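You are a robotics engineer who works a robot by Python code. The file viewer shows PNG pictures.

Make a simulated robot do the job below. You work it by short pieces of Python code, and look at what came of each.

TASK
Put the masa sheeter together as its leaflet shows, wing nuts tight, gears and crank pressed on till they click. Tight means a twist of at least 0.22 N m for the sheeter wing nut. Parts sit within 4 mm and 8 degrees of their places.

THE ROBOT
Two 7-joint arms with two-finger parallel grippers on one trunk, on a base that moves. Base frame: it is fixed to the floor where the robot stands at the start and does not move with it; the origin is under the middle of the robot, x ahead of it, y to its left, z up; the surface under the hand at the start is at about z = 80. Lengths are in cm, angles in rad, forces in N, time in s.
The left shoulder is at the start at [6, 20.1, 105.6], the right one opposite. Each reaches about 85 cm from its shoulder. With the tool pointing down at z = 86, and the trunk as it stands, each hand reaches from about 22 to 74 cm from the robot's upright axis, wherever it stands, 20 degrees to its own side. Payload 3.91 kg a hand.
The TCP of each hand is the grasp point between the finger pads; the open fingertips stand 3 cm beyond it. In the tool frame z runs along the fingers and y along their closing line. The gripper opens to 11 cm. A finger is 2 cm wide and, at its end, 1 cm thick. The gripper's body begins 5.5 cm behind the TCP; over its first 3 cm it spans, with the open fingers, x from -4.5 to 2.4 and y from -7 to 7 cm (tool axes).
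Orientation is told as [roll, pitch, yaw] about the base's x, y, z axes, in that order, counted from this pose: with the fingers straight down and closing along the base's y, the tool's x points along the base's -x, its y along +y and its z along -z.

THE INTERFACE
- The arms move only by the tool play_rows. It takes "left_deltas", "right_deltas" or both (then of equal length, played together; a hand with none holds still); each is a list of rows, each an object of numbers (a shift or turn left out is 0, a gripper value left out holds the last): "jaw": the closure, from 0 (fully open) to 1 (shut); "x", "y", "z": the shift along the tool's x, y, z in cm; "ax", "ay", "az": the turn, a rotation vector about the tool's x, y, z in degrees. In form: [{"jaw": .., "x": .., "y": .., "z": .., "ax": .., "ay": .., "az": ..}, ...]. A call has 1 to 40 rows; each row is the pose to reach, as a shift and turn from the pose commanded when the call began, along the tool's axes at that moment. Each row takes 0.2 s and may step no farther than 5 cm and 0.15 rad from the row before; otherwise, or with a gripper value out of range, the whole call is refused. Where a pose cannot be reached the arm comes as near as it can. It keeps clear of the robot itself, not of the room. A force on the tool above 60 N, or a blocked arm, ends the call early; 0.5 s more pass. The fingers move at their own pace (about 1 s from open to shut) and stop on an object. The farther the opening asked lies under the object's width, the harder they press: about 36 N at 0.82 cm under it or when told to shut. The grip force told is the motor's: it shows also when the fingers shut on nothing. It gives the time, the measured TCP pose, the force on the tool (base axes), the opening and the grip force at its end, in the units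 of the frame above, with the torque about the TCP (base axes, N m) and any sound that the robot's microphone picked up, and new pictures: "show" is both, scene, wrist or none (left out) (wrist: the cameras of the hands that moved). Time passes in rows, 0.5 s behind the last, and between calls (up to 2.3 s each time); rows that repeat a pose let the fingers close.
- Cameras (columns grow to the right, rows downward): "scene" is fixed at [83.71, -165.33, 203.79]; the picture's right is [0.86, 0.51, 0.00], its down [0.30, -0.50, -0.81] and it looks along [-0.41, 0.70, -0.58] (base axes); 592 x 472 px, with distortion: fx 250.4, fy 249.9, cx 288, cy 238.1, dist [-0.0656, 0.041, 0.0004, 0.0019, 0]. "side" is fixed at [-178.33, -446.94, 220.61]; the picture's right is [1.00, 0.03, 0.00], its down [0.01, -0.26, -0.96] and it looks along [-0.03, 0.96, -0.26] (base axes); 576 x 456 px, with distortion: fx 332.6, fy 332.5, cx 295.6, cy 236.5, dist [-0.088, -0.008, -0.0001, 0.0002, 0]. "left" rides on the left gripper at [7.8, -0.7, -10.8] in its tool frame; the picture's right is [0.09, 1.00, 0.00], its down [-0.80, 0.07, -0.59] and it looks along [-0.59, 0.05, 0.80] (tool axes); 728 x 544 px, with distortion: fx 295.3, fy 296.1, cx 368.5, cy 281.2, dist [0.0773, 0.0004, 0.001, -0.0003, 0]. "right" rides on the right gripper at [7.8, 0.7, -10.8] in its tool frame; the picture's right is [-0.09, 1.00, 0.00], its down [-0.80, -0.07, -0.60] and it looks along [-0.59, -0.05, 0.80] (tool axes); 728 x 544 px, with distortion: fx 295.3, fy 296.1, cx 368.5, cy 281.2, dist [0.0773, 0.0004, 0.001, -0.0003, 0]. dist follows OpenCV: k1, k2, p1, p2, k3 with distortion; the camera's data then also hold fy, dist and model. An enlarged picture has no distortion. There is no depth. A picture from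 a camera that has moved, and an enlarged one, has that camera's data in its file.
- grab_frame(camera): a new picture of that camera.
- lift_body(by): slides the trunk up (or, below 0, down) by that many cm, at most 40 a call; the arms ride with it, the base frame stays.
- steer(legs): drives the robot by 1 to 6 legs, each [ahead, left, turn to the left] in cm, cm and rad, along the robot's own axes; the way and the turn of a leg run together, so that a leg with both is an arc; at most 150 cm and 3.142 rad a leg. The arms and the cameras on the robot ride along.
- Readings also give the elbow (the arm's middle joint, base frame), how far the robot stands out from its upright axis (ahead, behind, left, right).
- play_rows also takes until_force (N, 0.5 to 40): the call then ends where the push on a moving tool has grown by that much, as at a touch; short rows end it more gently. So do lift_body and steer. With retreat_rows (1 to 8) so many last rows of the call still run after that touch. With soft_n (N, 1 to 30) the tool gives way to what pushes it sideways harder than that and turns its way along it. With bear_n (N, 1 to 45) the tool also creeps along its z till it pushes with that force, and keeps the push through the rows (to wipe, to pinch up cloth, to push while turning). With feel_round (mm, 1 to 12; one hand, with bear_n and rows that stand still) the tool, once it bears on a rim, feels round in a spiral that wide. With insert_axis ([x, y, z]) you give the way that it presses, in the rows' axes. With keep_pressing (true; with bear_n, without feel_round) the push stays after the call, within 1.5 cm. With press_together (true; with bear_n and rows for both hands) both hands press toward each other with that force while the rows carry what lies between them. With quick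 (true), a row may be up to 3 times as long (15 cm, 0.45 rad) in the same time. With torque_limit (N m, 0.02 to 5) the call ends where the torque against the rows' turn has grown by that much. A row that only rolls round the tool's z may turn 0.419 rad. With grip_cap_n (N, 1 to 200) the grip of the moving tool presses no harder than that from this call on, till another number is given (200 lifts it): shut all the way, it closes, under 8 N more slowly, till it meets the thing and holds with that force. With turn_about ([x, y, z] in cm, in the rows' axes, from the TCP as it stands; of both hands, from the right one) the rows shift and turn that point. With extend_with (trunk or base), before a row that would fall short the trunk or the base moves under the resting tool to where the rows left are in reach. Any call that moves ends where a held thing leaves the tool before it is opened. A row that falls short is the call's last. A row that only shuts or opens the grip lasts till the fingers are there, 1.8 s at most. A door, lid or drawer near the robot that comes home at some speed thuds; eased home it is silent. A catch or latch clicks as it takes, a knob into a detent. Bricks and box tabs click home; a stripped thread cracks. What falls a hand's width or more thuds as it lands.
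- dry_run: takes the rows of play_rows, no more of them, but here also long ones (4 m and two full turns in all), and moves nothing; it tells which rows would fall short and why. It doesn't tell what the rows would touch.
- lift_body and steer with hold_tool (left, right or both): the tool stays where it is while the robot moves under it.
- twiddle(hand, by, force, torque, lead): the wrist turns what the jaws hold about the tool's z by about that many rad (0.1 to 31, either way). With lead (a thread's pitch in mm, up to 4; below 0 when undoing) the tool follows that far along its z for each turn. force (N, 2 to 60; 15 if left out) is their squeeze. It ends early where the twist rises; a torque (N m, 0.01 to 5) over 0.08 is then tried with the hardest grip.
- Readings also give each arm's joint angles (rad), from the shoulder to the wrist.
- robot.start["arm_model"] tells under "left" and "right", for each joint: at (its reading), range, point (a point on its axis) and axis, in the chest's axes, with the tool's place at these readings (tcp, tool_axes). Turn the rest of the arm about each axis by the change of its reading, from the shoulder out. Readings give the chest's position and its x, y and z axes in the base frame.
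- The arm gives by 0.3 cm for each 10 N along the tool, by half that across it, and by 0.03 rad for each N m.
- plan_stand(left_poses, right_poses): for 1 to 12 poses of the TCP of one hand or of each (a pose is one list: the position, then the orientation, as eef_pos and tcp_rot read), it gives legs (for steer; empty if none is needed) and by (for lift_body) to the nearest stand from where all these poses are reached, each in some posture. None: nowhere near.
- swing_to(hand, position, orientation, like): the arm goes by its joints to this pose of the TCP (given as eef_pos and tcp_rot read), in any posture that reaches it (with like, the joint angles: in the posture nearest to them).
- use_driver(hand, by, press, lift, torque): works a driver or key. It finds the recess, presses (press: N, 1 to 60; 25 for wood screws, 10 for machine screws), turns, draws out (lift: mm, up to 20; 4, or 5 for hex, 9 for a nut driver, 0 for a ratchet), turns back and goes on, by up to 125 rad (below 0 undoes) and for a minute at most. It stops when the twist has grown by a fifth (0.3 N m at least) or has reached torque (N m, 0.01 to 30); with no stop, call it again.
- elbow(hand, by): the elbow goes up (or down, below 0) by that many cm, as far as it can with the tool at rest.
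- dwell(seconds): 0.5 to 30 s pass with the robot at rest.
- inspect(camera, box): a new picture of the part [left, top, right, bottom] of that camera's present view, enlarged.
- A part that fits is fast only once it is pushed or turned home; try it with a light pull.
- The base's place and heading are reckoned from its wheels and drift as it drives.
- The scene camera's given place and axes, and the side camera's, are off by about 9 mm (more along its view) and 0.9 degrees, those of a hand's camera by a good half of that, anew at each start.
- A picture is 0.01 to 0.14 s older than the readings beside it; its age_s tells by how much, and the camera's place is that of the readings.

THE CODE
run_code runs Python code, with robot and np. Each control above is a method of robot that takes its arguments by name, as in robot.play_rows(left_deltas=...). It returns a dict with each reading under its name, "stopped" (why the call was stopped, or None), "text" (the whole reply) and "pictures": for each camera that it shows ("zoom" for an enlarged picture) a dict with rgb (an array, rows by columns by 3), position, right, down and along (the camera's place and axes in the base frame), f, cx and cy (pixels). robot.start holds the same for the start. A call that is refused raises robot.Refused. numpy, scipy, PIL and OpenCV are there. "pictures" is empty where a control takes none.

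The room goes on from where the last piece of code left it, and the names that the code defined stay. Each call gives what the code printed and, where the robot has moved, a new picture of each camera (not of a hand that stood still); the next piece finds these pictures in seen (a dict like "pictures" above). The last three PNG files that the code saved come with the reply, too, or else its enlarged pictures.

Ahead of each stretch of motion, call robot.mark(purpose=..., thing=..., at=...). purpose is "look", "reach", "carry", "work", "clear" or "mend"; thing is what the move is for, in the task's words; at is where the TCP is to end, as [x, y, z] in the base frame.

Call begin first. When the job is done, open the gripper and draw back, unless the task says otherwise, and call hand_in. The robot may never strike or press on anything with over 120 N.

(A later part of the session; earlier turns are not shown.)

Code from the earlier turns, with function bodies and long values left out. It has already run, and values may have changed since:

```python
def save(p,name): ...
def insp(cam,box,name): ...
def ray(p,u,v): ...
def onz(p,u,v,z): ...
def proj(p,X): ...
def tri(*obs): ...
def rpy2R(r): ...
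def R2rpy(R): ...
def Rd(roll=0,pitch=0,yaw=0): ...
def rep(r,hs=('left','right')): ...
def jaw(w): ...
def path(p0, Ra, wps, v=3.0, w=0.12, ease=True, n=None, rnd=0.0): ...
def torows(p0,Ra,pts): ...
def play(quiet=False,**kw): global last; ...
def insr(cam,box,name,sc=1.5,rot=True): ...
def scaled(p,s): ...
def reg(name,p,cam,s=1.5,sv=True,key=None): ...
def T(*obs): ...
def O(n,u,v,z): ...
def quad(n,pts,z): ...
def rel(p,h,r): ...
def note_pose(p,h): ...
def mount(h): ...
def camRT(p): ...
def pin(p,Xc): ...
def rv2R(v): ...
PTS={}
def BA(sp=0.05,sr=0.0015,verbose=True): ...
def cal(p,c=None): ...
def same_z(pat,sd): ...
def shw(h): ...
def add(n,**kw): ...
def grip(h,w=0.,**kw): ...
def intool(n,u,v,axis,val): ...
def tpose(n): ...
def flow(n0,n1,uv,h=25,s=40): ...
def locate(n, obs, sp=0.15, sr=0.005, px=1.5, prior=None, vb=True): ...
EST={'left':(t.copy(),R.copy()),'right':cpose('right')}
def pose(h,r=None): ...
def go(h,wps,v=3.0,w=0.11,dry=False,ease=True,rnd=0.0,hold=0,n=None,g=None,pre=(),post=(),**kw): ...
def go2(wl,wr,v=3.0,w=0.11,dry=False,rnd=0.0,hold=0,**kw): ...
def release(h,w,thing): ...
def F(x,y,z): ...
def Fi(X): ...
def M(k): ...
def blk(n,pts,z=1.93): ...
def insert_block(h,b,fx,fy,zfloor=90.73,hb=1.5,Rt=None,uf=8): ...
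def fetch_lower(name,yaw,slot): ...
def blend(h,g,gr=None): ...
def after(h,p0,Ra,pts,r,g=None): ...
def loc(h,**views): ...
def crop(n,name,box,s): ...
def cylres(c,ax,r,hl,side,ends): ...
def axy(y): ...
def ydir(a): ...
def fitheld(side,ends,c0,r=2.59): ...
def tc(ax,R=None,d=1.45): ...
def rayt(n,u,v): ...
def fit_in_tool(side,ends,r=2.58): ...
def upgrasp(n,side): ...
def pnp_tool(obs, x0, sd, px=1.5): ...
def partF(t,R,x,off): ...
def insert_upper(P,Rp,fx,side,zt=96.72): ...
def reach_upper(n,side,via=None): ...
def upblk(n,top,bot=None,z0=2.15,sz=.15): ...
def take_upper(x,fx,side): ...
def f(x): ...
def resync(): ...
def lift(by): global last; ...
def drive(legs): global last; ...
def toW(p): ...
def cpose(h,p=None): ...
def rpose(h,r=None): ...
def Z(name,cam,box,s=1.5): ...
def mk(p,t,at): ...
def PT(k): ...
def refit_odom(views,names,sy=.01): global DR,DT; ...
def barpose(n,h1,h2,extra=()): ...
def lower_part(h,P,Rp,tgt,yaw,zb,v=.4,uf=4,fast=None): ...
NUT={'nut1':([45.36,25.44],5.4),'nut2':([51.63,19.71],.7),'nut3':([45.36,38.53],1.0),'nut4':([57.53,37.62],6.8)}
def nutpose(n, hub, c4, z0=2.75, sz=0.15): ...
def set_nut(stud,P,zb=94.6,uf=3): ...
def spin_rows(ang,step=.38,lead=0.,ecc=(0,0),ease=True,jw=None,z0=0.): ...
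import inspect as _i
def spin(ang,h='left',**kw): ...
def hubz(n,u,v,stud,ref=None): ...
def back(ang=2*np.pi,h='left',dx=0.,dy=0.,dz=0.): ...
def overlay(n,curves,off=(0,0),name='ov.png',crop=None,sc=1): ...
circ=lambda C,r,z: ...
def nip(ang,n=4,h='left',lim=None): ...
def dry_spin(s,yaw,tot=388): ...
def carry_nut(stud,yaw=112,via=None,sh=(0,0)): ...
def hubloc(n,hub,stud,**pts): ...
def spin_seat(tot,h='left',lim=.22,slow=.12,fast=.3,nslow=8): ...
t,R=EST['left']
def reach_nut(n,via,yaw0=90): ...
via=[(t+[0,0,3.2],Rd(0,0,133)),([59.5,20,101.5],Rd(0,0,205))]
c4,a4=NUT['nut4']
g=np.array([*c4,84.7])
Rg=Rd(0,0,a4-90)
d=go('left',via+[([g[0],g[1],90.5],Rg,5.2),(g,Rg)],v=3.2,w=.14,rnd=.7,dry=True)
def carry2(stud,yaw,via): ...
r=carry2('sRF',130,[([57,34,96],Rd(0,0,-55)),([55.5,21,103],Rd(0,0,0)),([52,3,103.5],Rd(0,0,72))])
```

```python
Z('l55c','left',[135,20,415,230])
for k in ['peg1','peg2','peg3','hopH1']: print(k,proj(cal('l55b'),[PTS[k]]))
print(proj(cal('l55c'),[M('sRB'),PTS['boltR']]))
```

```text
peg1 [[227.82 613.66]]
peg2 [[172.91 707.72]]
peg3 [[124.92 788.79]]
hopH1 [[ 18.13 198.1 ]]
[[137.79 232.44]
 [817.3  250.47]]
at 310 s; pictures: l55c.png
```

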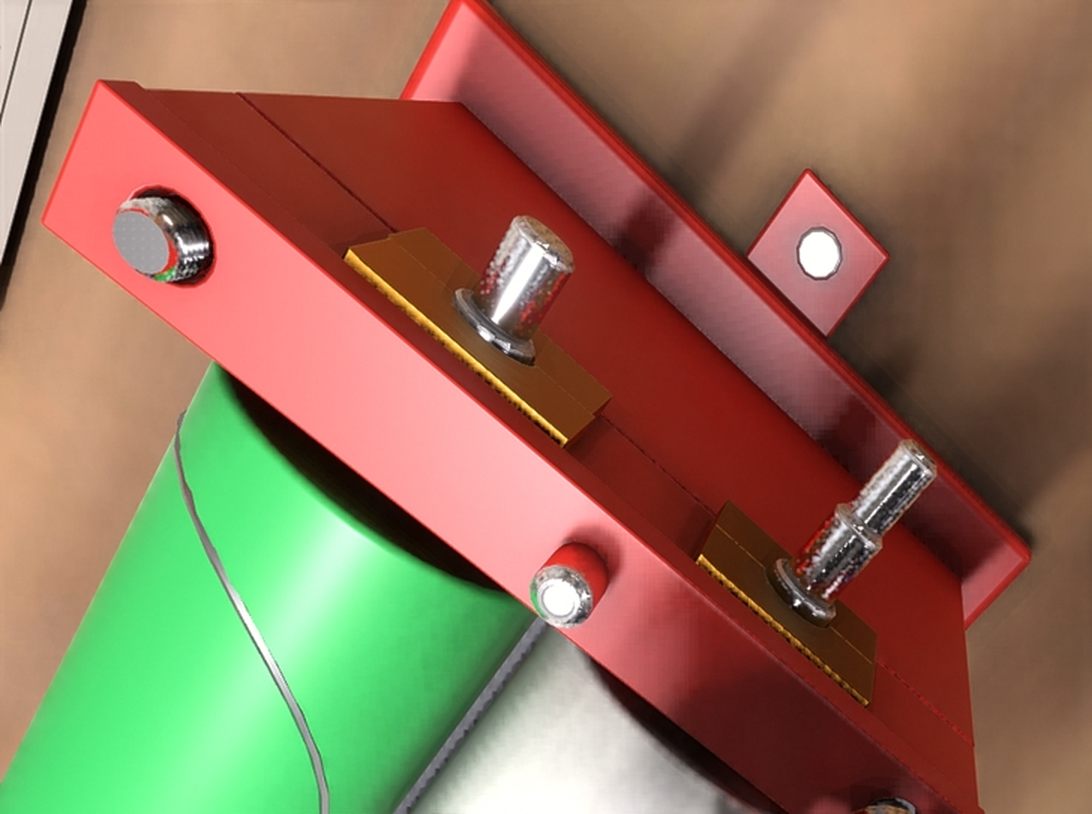

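```python
PTS.update(bRFo=F(-6.81,-9.44,94.53),bRFi=F(-6.8,-7.66,94.53))
t,R=loc('left',l55a=dict(bRFo=(707,259),gear1=(561,527)),l55b=dict(hopH1=(16,199),peg2=(172,708),peg3=(125,790),bLBo=(5,586)),l55c=dict(sRB=(140,243),boltR=(819,253)))
P=t+R@[-.03,0,4.04];print(P,M('sRF'))
print('right bar rear corners',Fi(O('l55c',104,81,94.53)),Fi(O('l55c',41,220,94.53)),'pin',Fi(O('l55c',558,599,95.78)))
# cross-check in right camera
p=cal('r55a');off=np.array([418,340])-proj(p,[M('sRF')])[0];print(off,proj(p,[t+R@[-.03,0,2.83]])[0]+off,'seen (622,460)')
```

```text
corr [ 0.12 -0.09 -0.01] [0.09 0.14 0.05] res px [ 1.1 -0.6 -1.4  0.2  2.2  0.3  1.4 -0.6  0.5 -1.8 -6.3  1.9  0.7 -0.3 -1.9  0.8] 
 tool [ 50.32 -12.9   99.85] [ -0.29   0.09 129.8 ]
 in frame [-5.48 -8.6  99.85]
[ 50.32 -12.87  95.81] [ 50.17 -12.81  95.16]
right bar rear corners [ 6.74 -9.44 94.53] [ 6.8  -7.67 94.53] pin [ 0.01 -8.57 95.78]
[  7.46 -25.35] [628.28 467.58] seen (622,460)
at 310 s; pictures: none, as the robot has not moved
```

```python
P=np.array([50.30,-12.87,95.78])
set_nut('sRF',P)
Z('l56a','left',[285,200,445,320]);Z('r56a','right',[515,215,595,275])
```

```text
stopped stopped in row 7 (left hand):  tcp z 99.14 nut base z 95.07 F [-0.9, -2.4, -0.9] M [-0.03, 0.0, 0.04]
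at 312 s; pictures: scene, left, side, l56a.png, r56a.png
```

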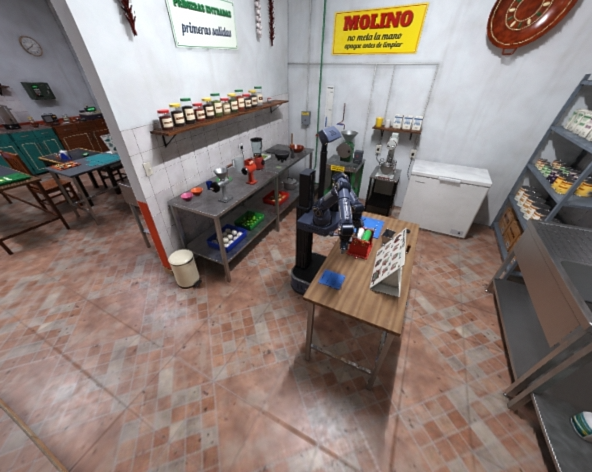

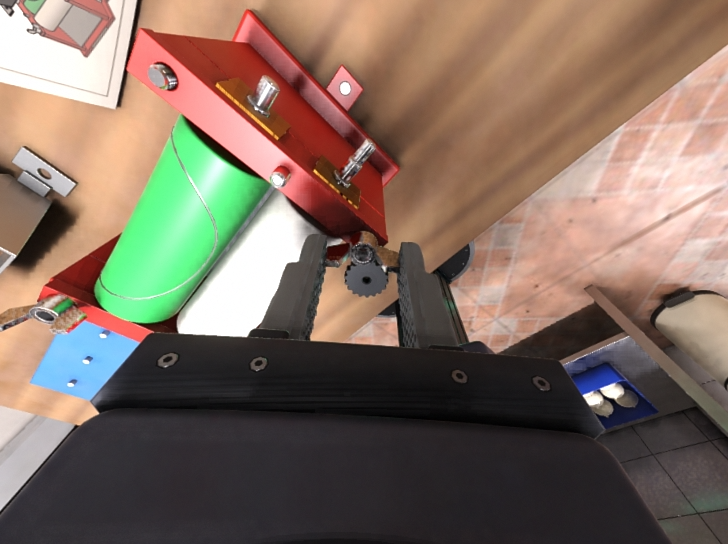

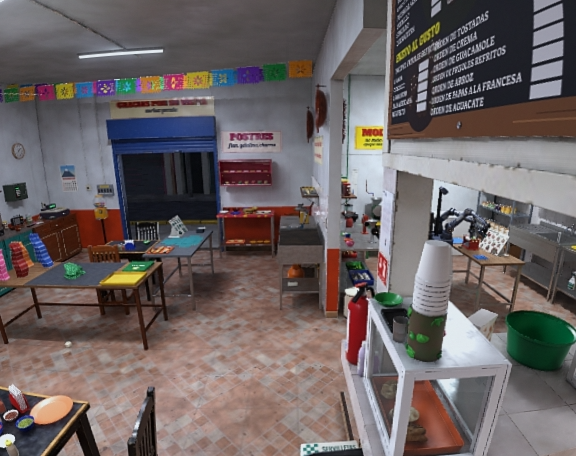

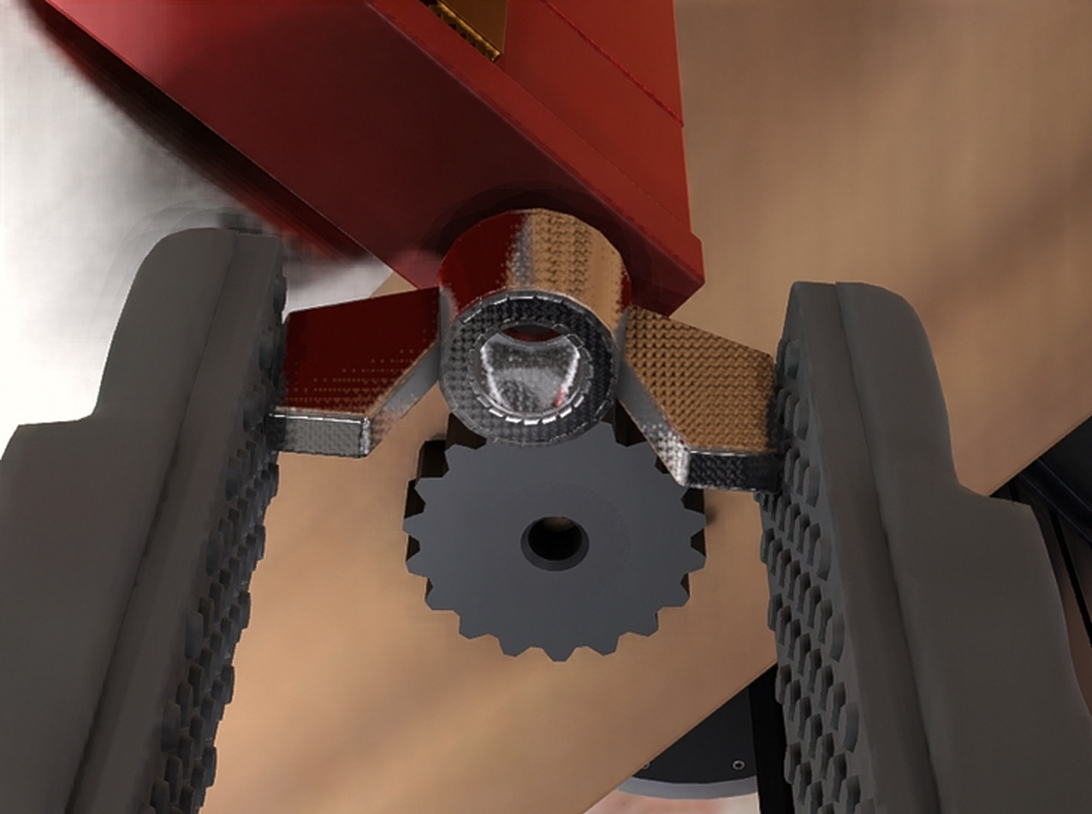

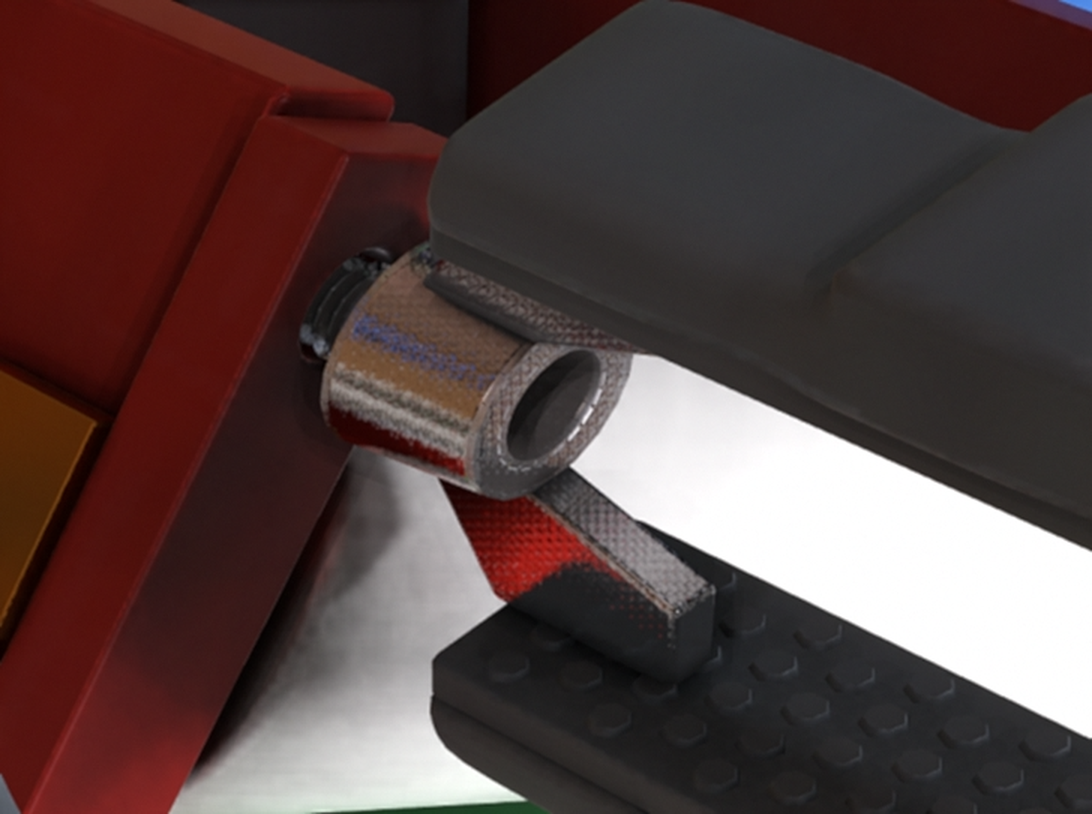

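```python
d=robot.dry_run(left_deltas=spin_rows(2*np.pi+.4,lead=.125));print(d['text'])
assert 'every row' in d['text']
mk('work','wing nut',EST['left'][0]-[0,0,.5])
r=spin(2*np.pi+.08,lead=.125,bear_n=3,torque_limit=.2)
Z('l57a','left',[285,200,445,320]);Z('r57a','right',[515,215,595,275])
```

```text
every row is in reach
t 316.2 stop None | pos [49.78, -13.22, 98.97] yaw 125.1 q7 -2.723 F [-1.1, -2.7, 4.4] M [0.02, 0.03, 0.06] w 3.89
  | left joints allow a turn about the tool's z of: [0.349, -6.283]
at 316 s; pictures: scene, left, side, l57a.png, r57a.png
```

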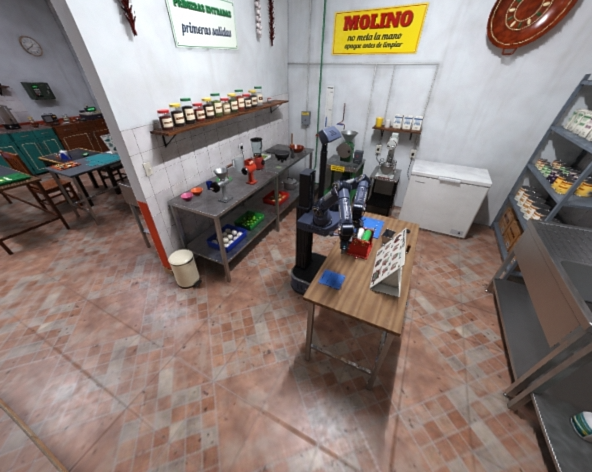

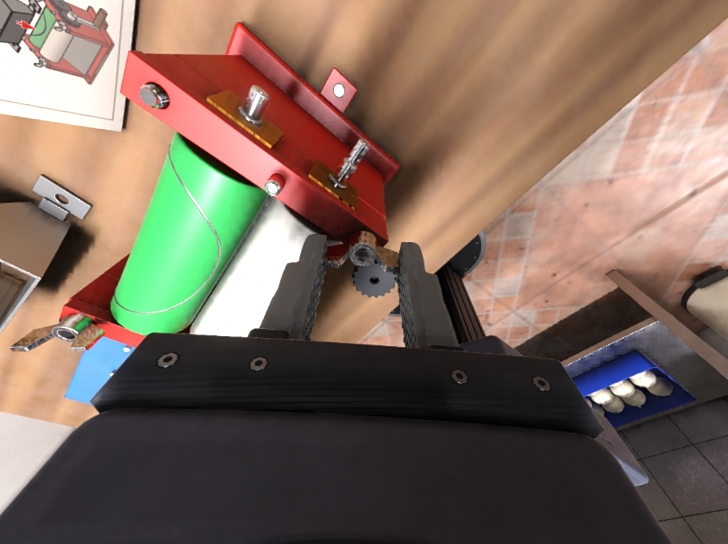

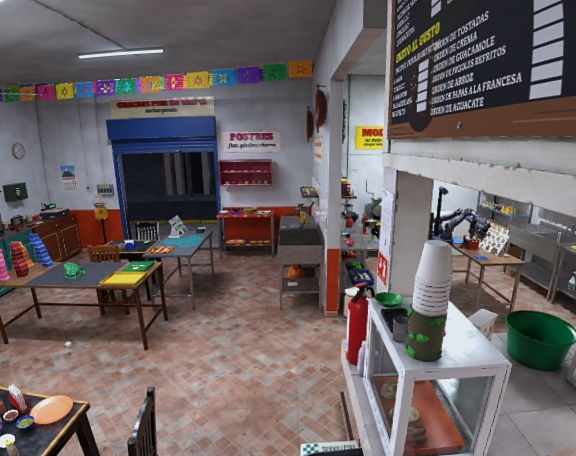

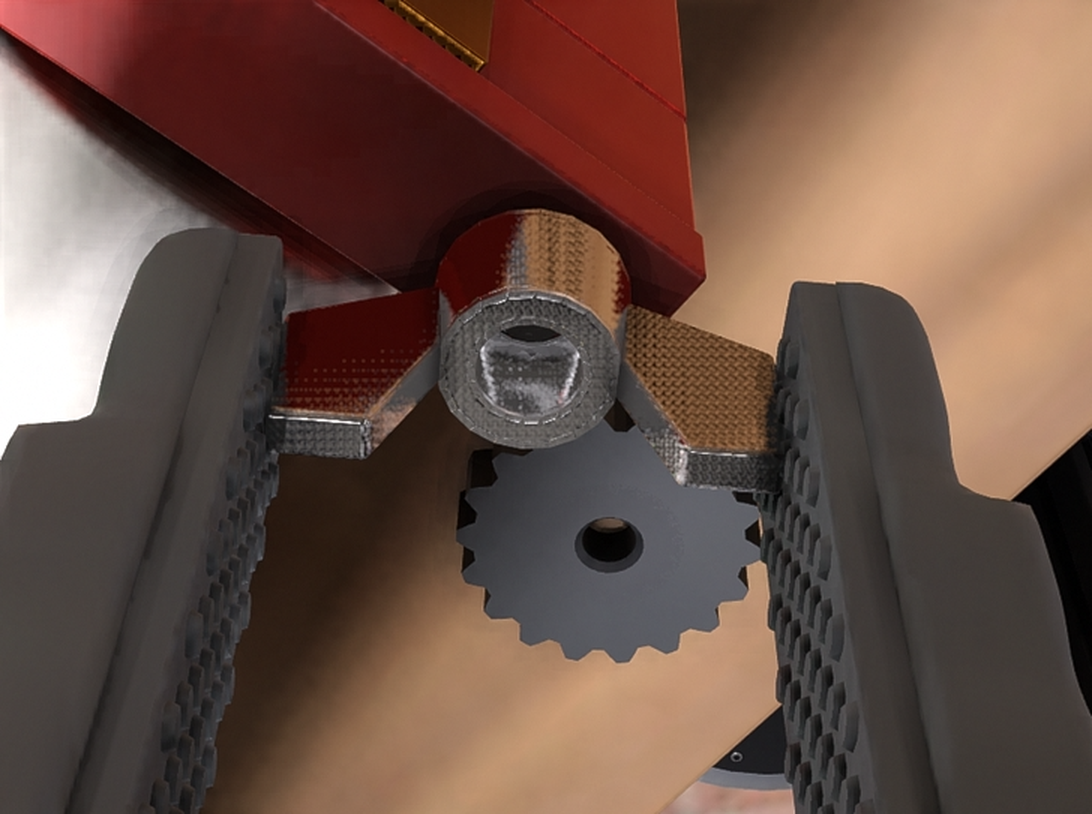

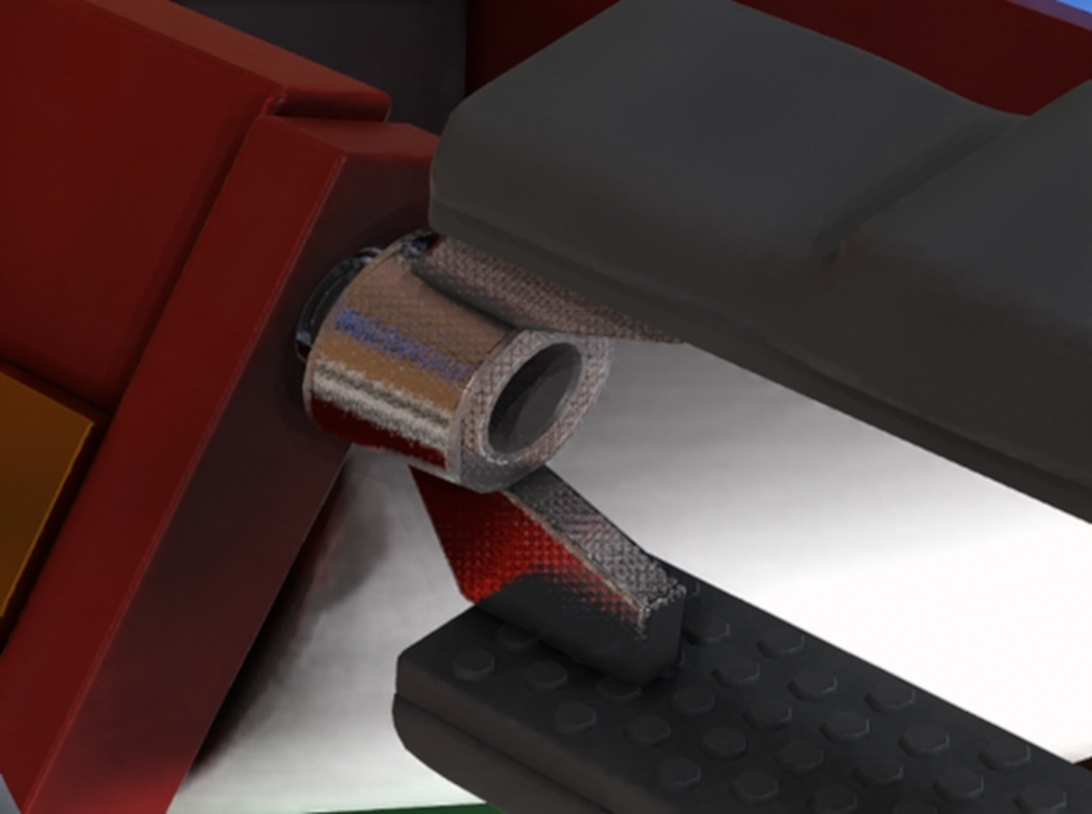

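```python
back(dz=-.1);r=spin(2*np.pi,lead=.125,torque_limit=.2);assert r['stopped'] is None
back();r=spin(2*np.pi,lead=.125,torque_limit=.2);assert r['stopped'] is None
back();r=spin_seat(2*np.pi+.04,nslow=4,fast=.34,lim=.25)
Z('l58a','left',[285,200,445,320]);Z('r58a','right',[515,215,595,275])
```

```text
back t 322.0 stop None | pos [49.79, -13.22, 98.93] yaw 125.3 q7 2.958 F [-1.0, 0.5, 1.5] M [-0.02, 0.03, 0.09] w 3.89 36.5
t 326.0 stop None | pos [49.73, -13.14, 98.87] yaw 125.1 q7 -2.721 F [0.4, -3.0, 0.5] M [-0.03, -0.02, 0.01] w 3.89
  | left joints allow a turn about the tool's z of: [0.349, -6.283]
 back t 331.1 stop None | pos [49.73, -13.13, 98.89] yaw 125.3 q7 2.962 F [-1.1, -2.5, 1.9] M [0.04, -0.1, 0.01] w 3.89 35.6
t 335.1 stop None | pos [49.83, -13.1, 98.78] yaw 125.3 q7 -2.712 F [-0.6, -2.5, 1.5] M [0.01, 0.01, 0.02] w 3.89
  | left joints allow a turn about the tool's z of: [0.349, -6.283]
 back t 340.2 stop None | pos [49.76, -13.24, 98.65] yaw 125.3 q7 2.948 F [-1.9, 0.1, 0.0] M [-0.05, 0.05, -0.02] w 3.89 36.1
25 rows t 345.8 stop None yaw 123.1 q7 -2.747 F [-0.3, -1.0, -0.2] M [-0.02, -0.03, 0.15] w 3.89
left joints allow a turn about the tool's z of: [0.349, -6.283]
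at 346 s; pictures: scene, left, side, l58a.png, r58a.png
```

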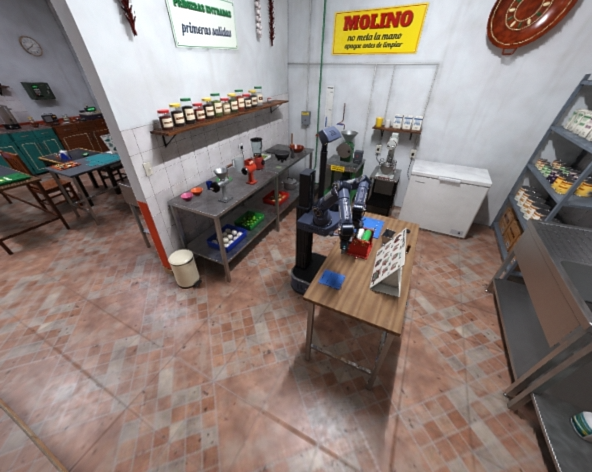

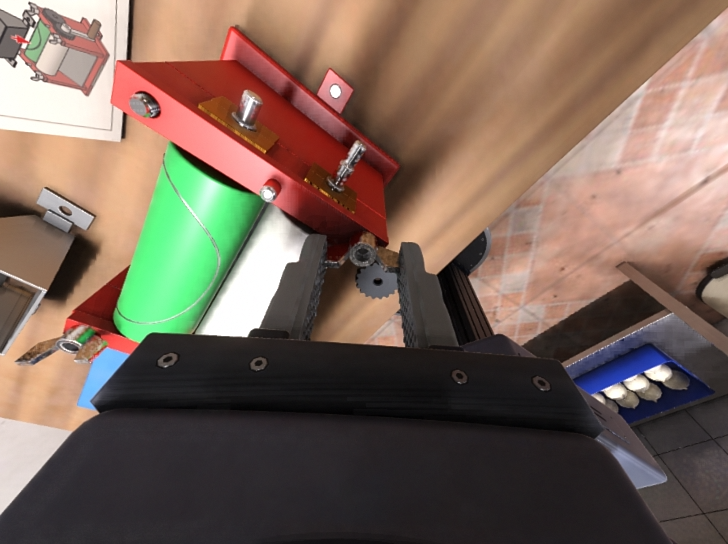

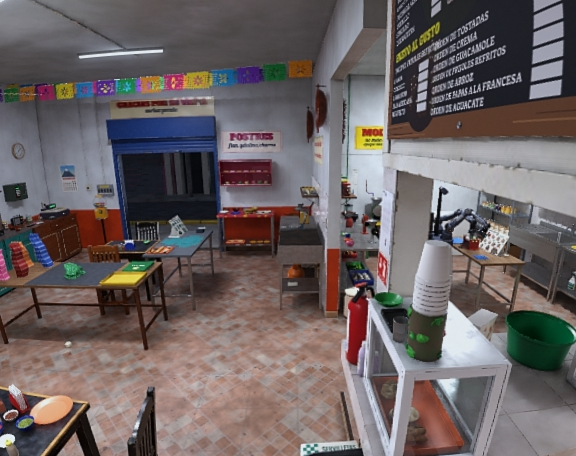

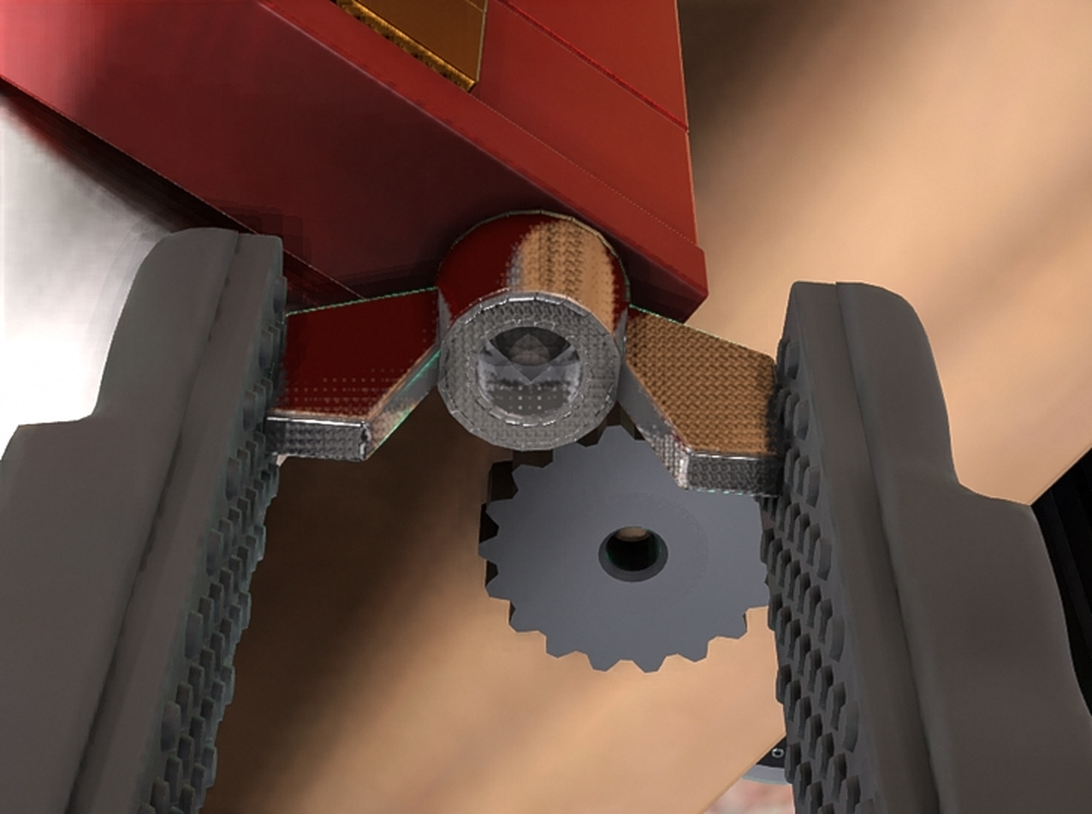

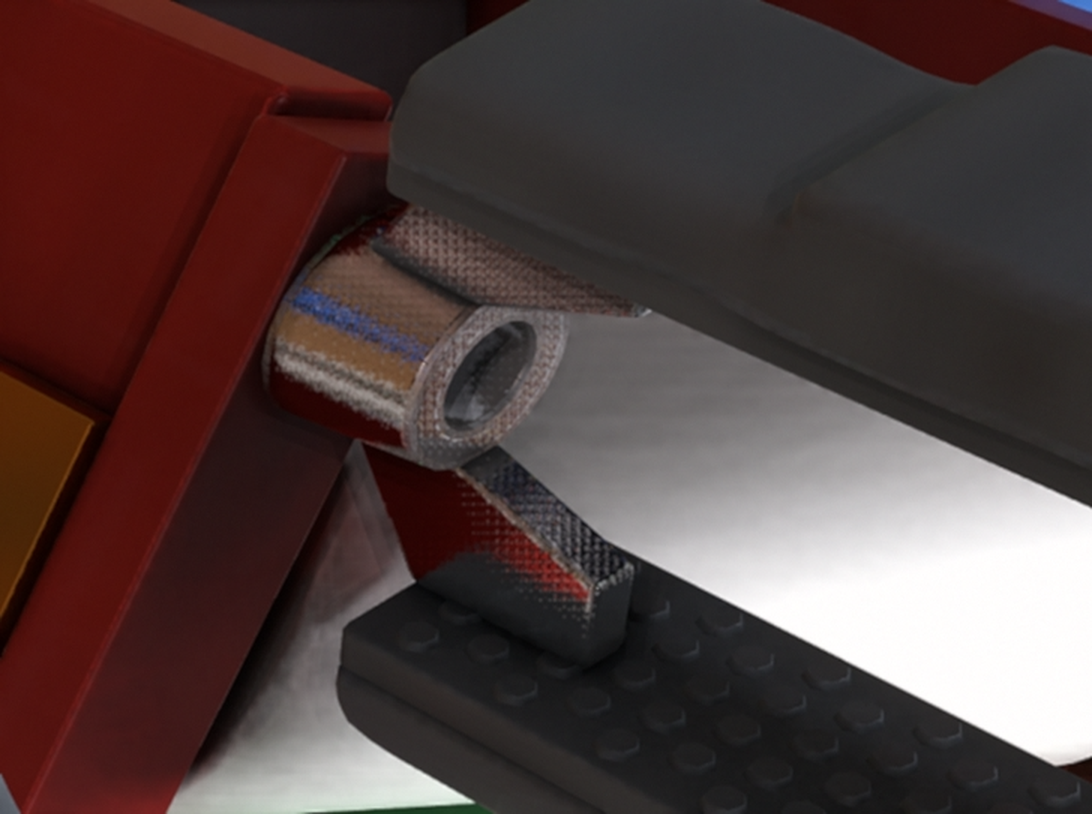

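```python
r=nip(.24,n=6,lim=.45)
print(r['left_joint angles'])
```

```text
t 347.2 stop None yaw 110.1 F [-3.5, -0.1, 0.4] M [0.04, -0.14, 0.36] w 3.89
[-0.716, 1.281, 0.632, 1.058, -0.803, 1.353, -2.964]
at 347 s; pictures: scene, left, side
```

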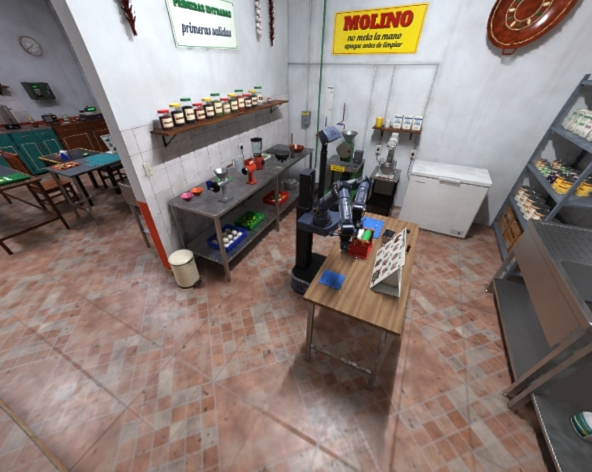

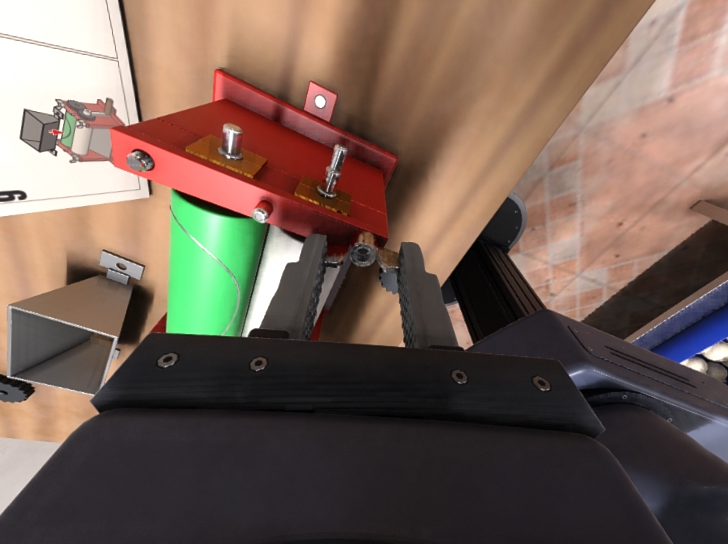

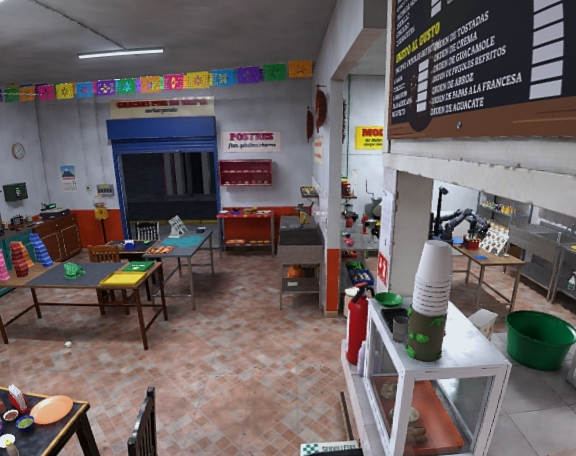

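```python
Z('l59s','left',[110,60,410,260])
mk('clear','wing nut',[50.2,-12.8,102]);r=grip('left',5.2,quiet=True);resync();t,R=EST['left'];print(t,np.degrees(R2rpy(R)),r['left_moment'])
via=[(t+[0,0,3.4],Rd(0,0,115)),([48.5,5,102.5],Rd(0,0,170)),([46.5,22,100.5],Rd(0,0,222))]
c4,a4=NUT['nut3'];g=np.array([*c4,84.7]);Rg=Rd(0,0,a4-90)
d=go('left',via+[([g[0],g[1],90.5],Rg,5.2),(g,Rg)],v=3.2,w=.14,rnd=.7,dry=True)
if 'every row' in d['text']:
    r=reach_nut('nut3',via,yaw0=-90)
    Z('l60a','left',[285,200,445,320])
```

```text
[ 50.08 -12.74  98.57] [  0.11   0.16 109.34] [0.0, 0.03, -0.02]
25 every row is in reach
t 353.4 stopped: None
  left [45.17 38.36 84.91] rpy [  0.23   0.06 -89.21] F [0.3, 0.7, -0.2] M [0.0, 0.02, 0.0] w 5.17 g 0.0 q [-0.05  0.61 -0.33  2.33 -0.86  0.21 -0.92]
  | left joints allow a turn about the tool's z of: [2.443, -5.934]
  est [45.34 38.62 84.83] [  0.13   0.03 -89.01]
at 353 s; pictures: scene, left, side, l59s.png, l60a.png
```

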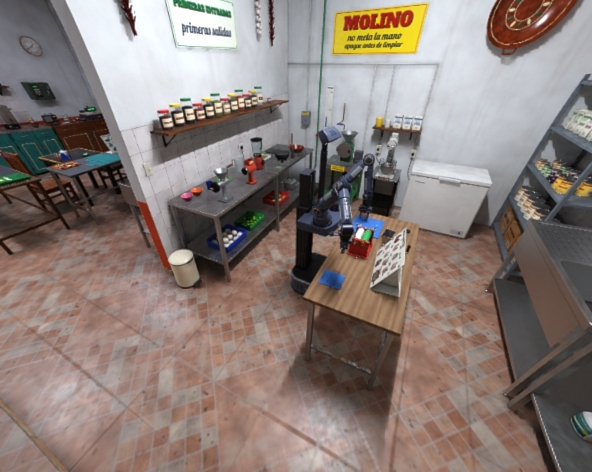

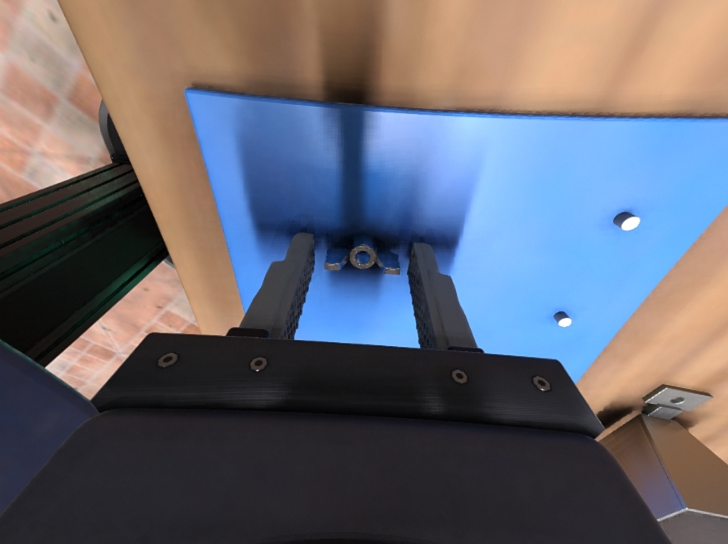

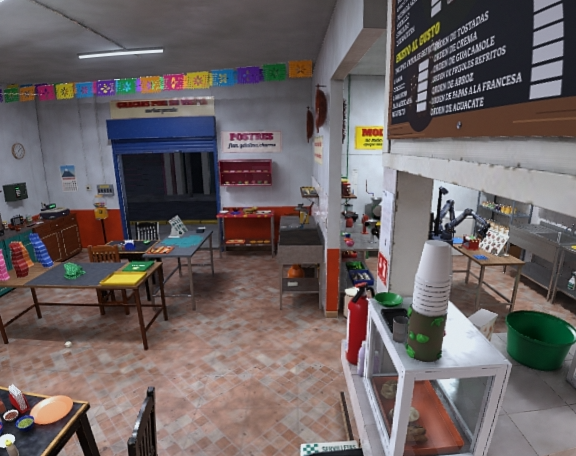

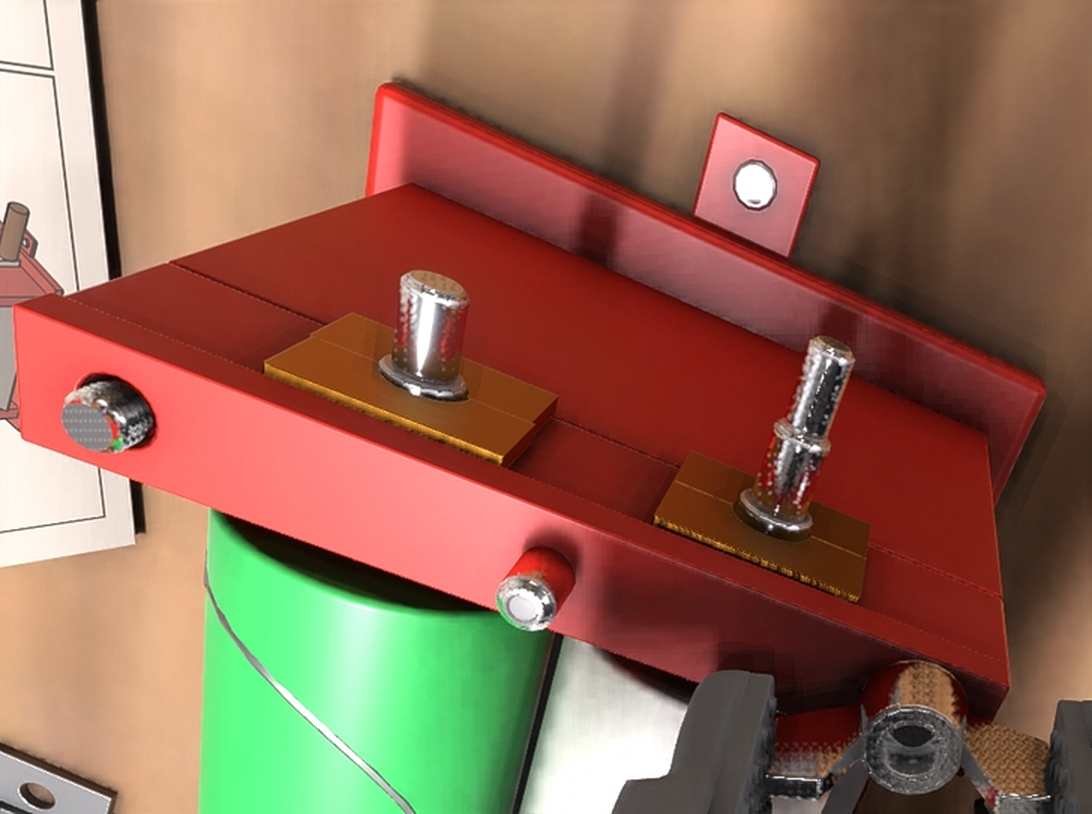

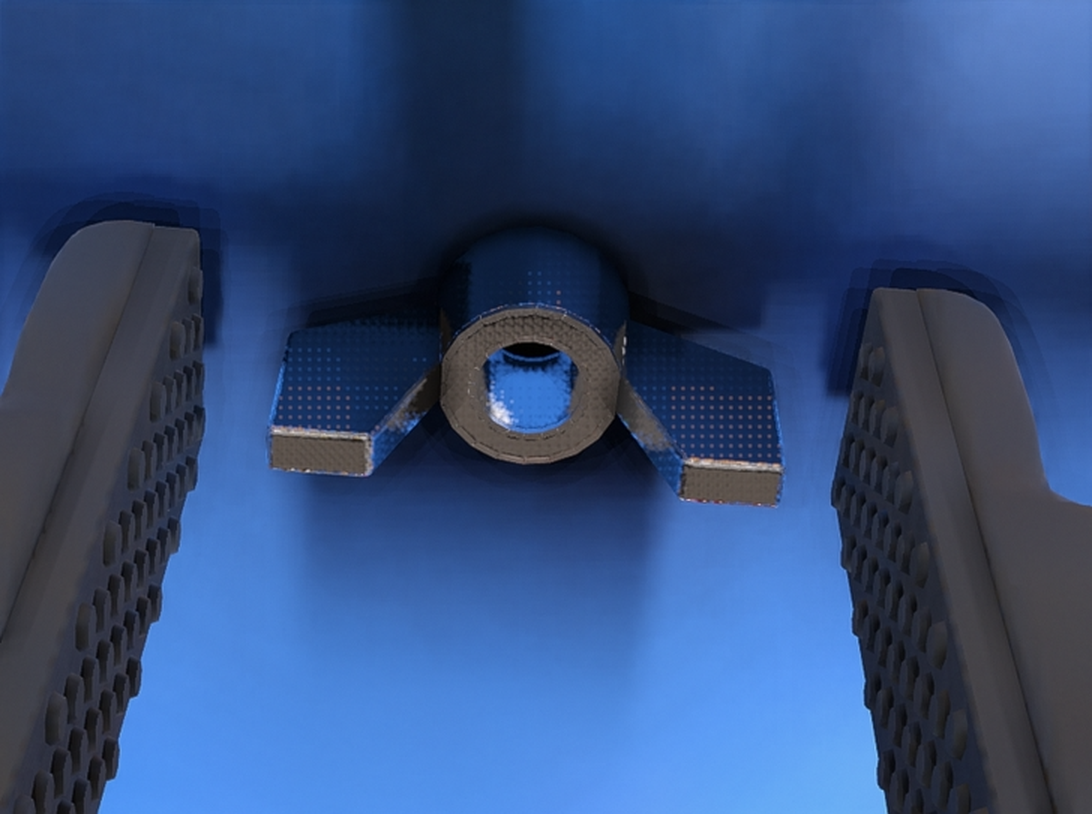

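```python
x=nutpose('l60a',(530,386),[(270,432),(269,469),(783,469),(780,506)],z0=2.9,sz=.1)
def dry_spin(s,yaw,tot=381):
    S=M(s);hv=np.array([S[0],S[1],99.75]);t,R=EST['left'];y0=np.degrees(R2rpy(R))[2]
    rows=[]
    for p,y in [([47,34,97],-60),([52,20,103],0),([58,2,103.5],70),(hv,yaw)]+[(hv-[0,0,1.2],yaw-a) for a in (0,90,180,270,330,360,tot)]:
        b=torows(t,R,[(np.array(p,float),R,None)])[0];rows.append(dict(x=b['x'],y=b['y'],z=b['z'],az=float(y0-y)))
    d=robot.dry_run(left_deltas=rows);print(s,yaw,d['text'][:200])
for y in (130,136,140,144,148): dry_spin('sRB',y)
```

```text
part in tool [-0.27  0.03  3.04] [ 0.14  1.23 -0.57] res [ 0.2  3.1 -1.2 -3.2  0.3  2.   2.6 -2.8 -1.9  1.3]
sRB 130 left hand would fall short: row 11 (row 11: joint 7 at its end (1 is at the shoulder); short by 0.0 cm and 0.244 rad; another posture of the arm reaches the last pose; with extend_with the robot looks
sRB 136 left hand would fall short: row 11 (row 11: joint 7 at its end (1 is at the shoulder); short by 0.1 cm and 0.14 rad; another posture of the arm reaches the last pose; with extend_with the robot looks 
sRB 140 left hand would fall short: row 10, 11 (row 10: joint 7 at its end (1 is at the shoulder); short by 0.0 cm and 0.262 rad; another posture of the arm reaches the last pose; with extend_with the robot l
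sRB 144 left hand would fall short: row 4, 5 (row 4: joint 7 at its end (1 is at the shoulder); short by 0.6 cm and 0.052 rad; another posture of the arm reaches the last pose; with extend_with the robot look
sRB 148 left hand would fall short: row 4, 5 (row 4: joint 7 at its end (1 is at the shoulder); short by 1.2 cm and 0.105 rad; another posture of the arm reaches the last pose; with extend_with the robot look
at 353 s; pictures: scene, side
```

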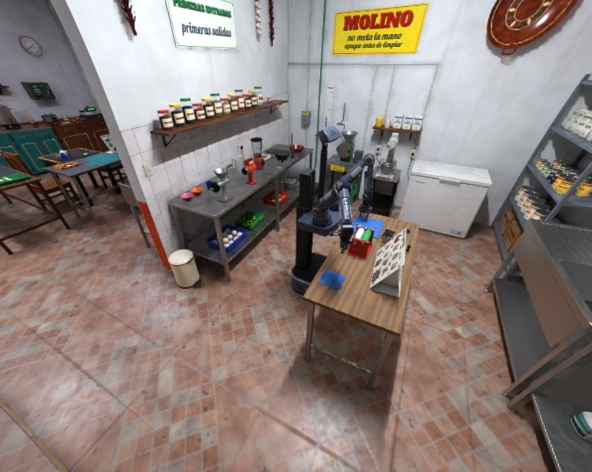

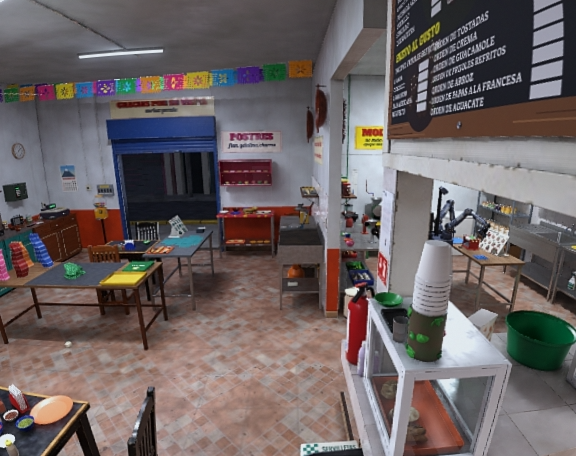

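```python
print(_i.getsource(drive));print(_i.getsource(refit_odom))
t,R=EST['left'];sh=(-.2,.02,.12)
r=play(left_deltas=[dict(x=sh[0],y=sh[1],z=sh[2],jaw=jaw(4.6)),dict(x=sh[0],y=sh[1],z=sh[2],jaw=jaw(2.8))],quiet=True);print('w',r['left_gripper_width'],r['left_grasp_force']);assert 3.75<r['left_gripper_width']<4.1
EST['left']=(t+R@sh,R);t,R=EST['left']
S=M('sRB');hv=np.array([S[0]-3,S[1]+10,100.7]);Rt=Rd(0,0,140);mk('carry','wing nut',[S[0],S[1],99.1])
wp=[(t+[0,0,3],R),([46.5,35,96],Rd(0,0,-55)),([51,22,103],Rd(0,0,10)),([56,5,103.5],Rd(0,0,90)),(hv+[0,1.,1.4],Rd(0,0,134)),(hv,Rt)]
d=go('left',wp,v=3.,w=.14,rnd=.8,dry=True);assert 'every row' in d['text']
r=go('left',wp,v=3.,w=.14,rnd=.8)
r=drive([[3,-10,0]])
Z('l61a','left',[285,200,445,320]);Z('l61b','left',[20,100,340,340]);Z('l61c','left',[340,100,660,340])
```

```text
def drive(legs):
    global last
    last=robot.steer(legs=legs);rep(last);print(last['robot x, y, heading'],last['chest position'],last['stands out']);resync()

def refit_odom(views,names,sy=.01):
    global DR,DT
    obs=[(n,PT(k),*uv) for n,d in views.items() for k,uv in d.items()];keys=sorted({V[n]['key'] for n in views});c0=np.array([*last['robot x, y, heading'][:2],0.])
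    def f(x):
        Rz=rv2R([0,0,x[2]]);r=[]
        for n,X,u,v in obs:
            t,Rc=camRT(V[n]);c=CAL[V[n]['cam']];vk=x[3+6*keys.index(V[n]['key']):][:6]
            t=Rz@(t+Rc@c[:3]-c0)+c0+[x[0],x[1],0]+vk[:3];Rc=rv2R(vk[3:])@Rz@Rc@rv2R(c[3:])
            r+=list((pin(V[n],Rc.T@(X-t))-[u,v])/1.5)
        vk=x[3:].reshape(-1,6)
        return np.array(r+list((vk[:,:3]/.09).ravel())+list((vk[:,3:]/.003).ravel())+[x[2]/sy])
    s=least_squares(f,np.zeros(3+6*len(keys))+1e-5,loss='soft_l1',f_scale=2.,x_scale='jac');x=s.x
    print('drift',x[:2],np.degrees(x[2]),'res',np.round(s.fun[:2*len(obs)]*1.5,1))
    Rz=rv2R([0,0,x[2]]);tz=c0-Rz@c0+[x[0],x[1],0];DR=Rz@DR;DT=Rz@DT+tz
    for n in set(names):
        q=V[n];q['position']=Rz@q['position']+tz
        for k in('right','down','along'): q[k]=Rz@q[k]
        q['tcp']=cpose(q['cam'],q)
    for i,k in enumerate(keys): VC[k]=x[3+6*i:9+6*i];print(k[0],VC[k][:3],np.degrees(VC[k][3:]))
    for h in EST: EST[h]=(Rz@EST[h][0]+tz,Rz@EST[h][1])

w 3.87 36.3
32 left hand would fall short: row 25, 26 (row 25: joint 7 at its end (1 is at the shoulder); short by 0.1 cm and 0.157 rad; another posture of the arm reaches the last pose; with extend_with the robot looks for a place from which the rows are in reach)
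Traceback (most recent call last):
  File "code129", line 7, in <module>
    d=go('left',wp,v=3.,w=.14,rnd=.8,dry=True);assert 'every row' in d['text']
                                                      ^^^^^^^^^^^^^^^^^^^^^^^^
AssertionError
at 355 s; pictures: scene, left, side
```

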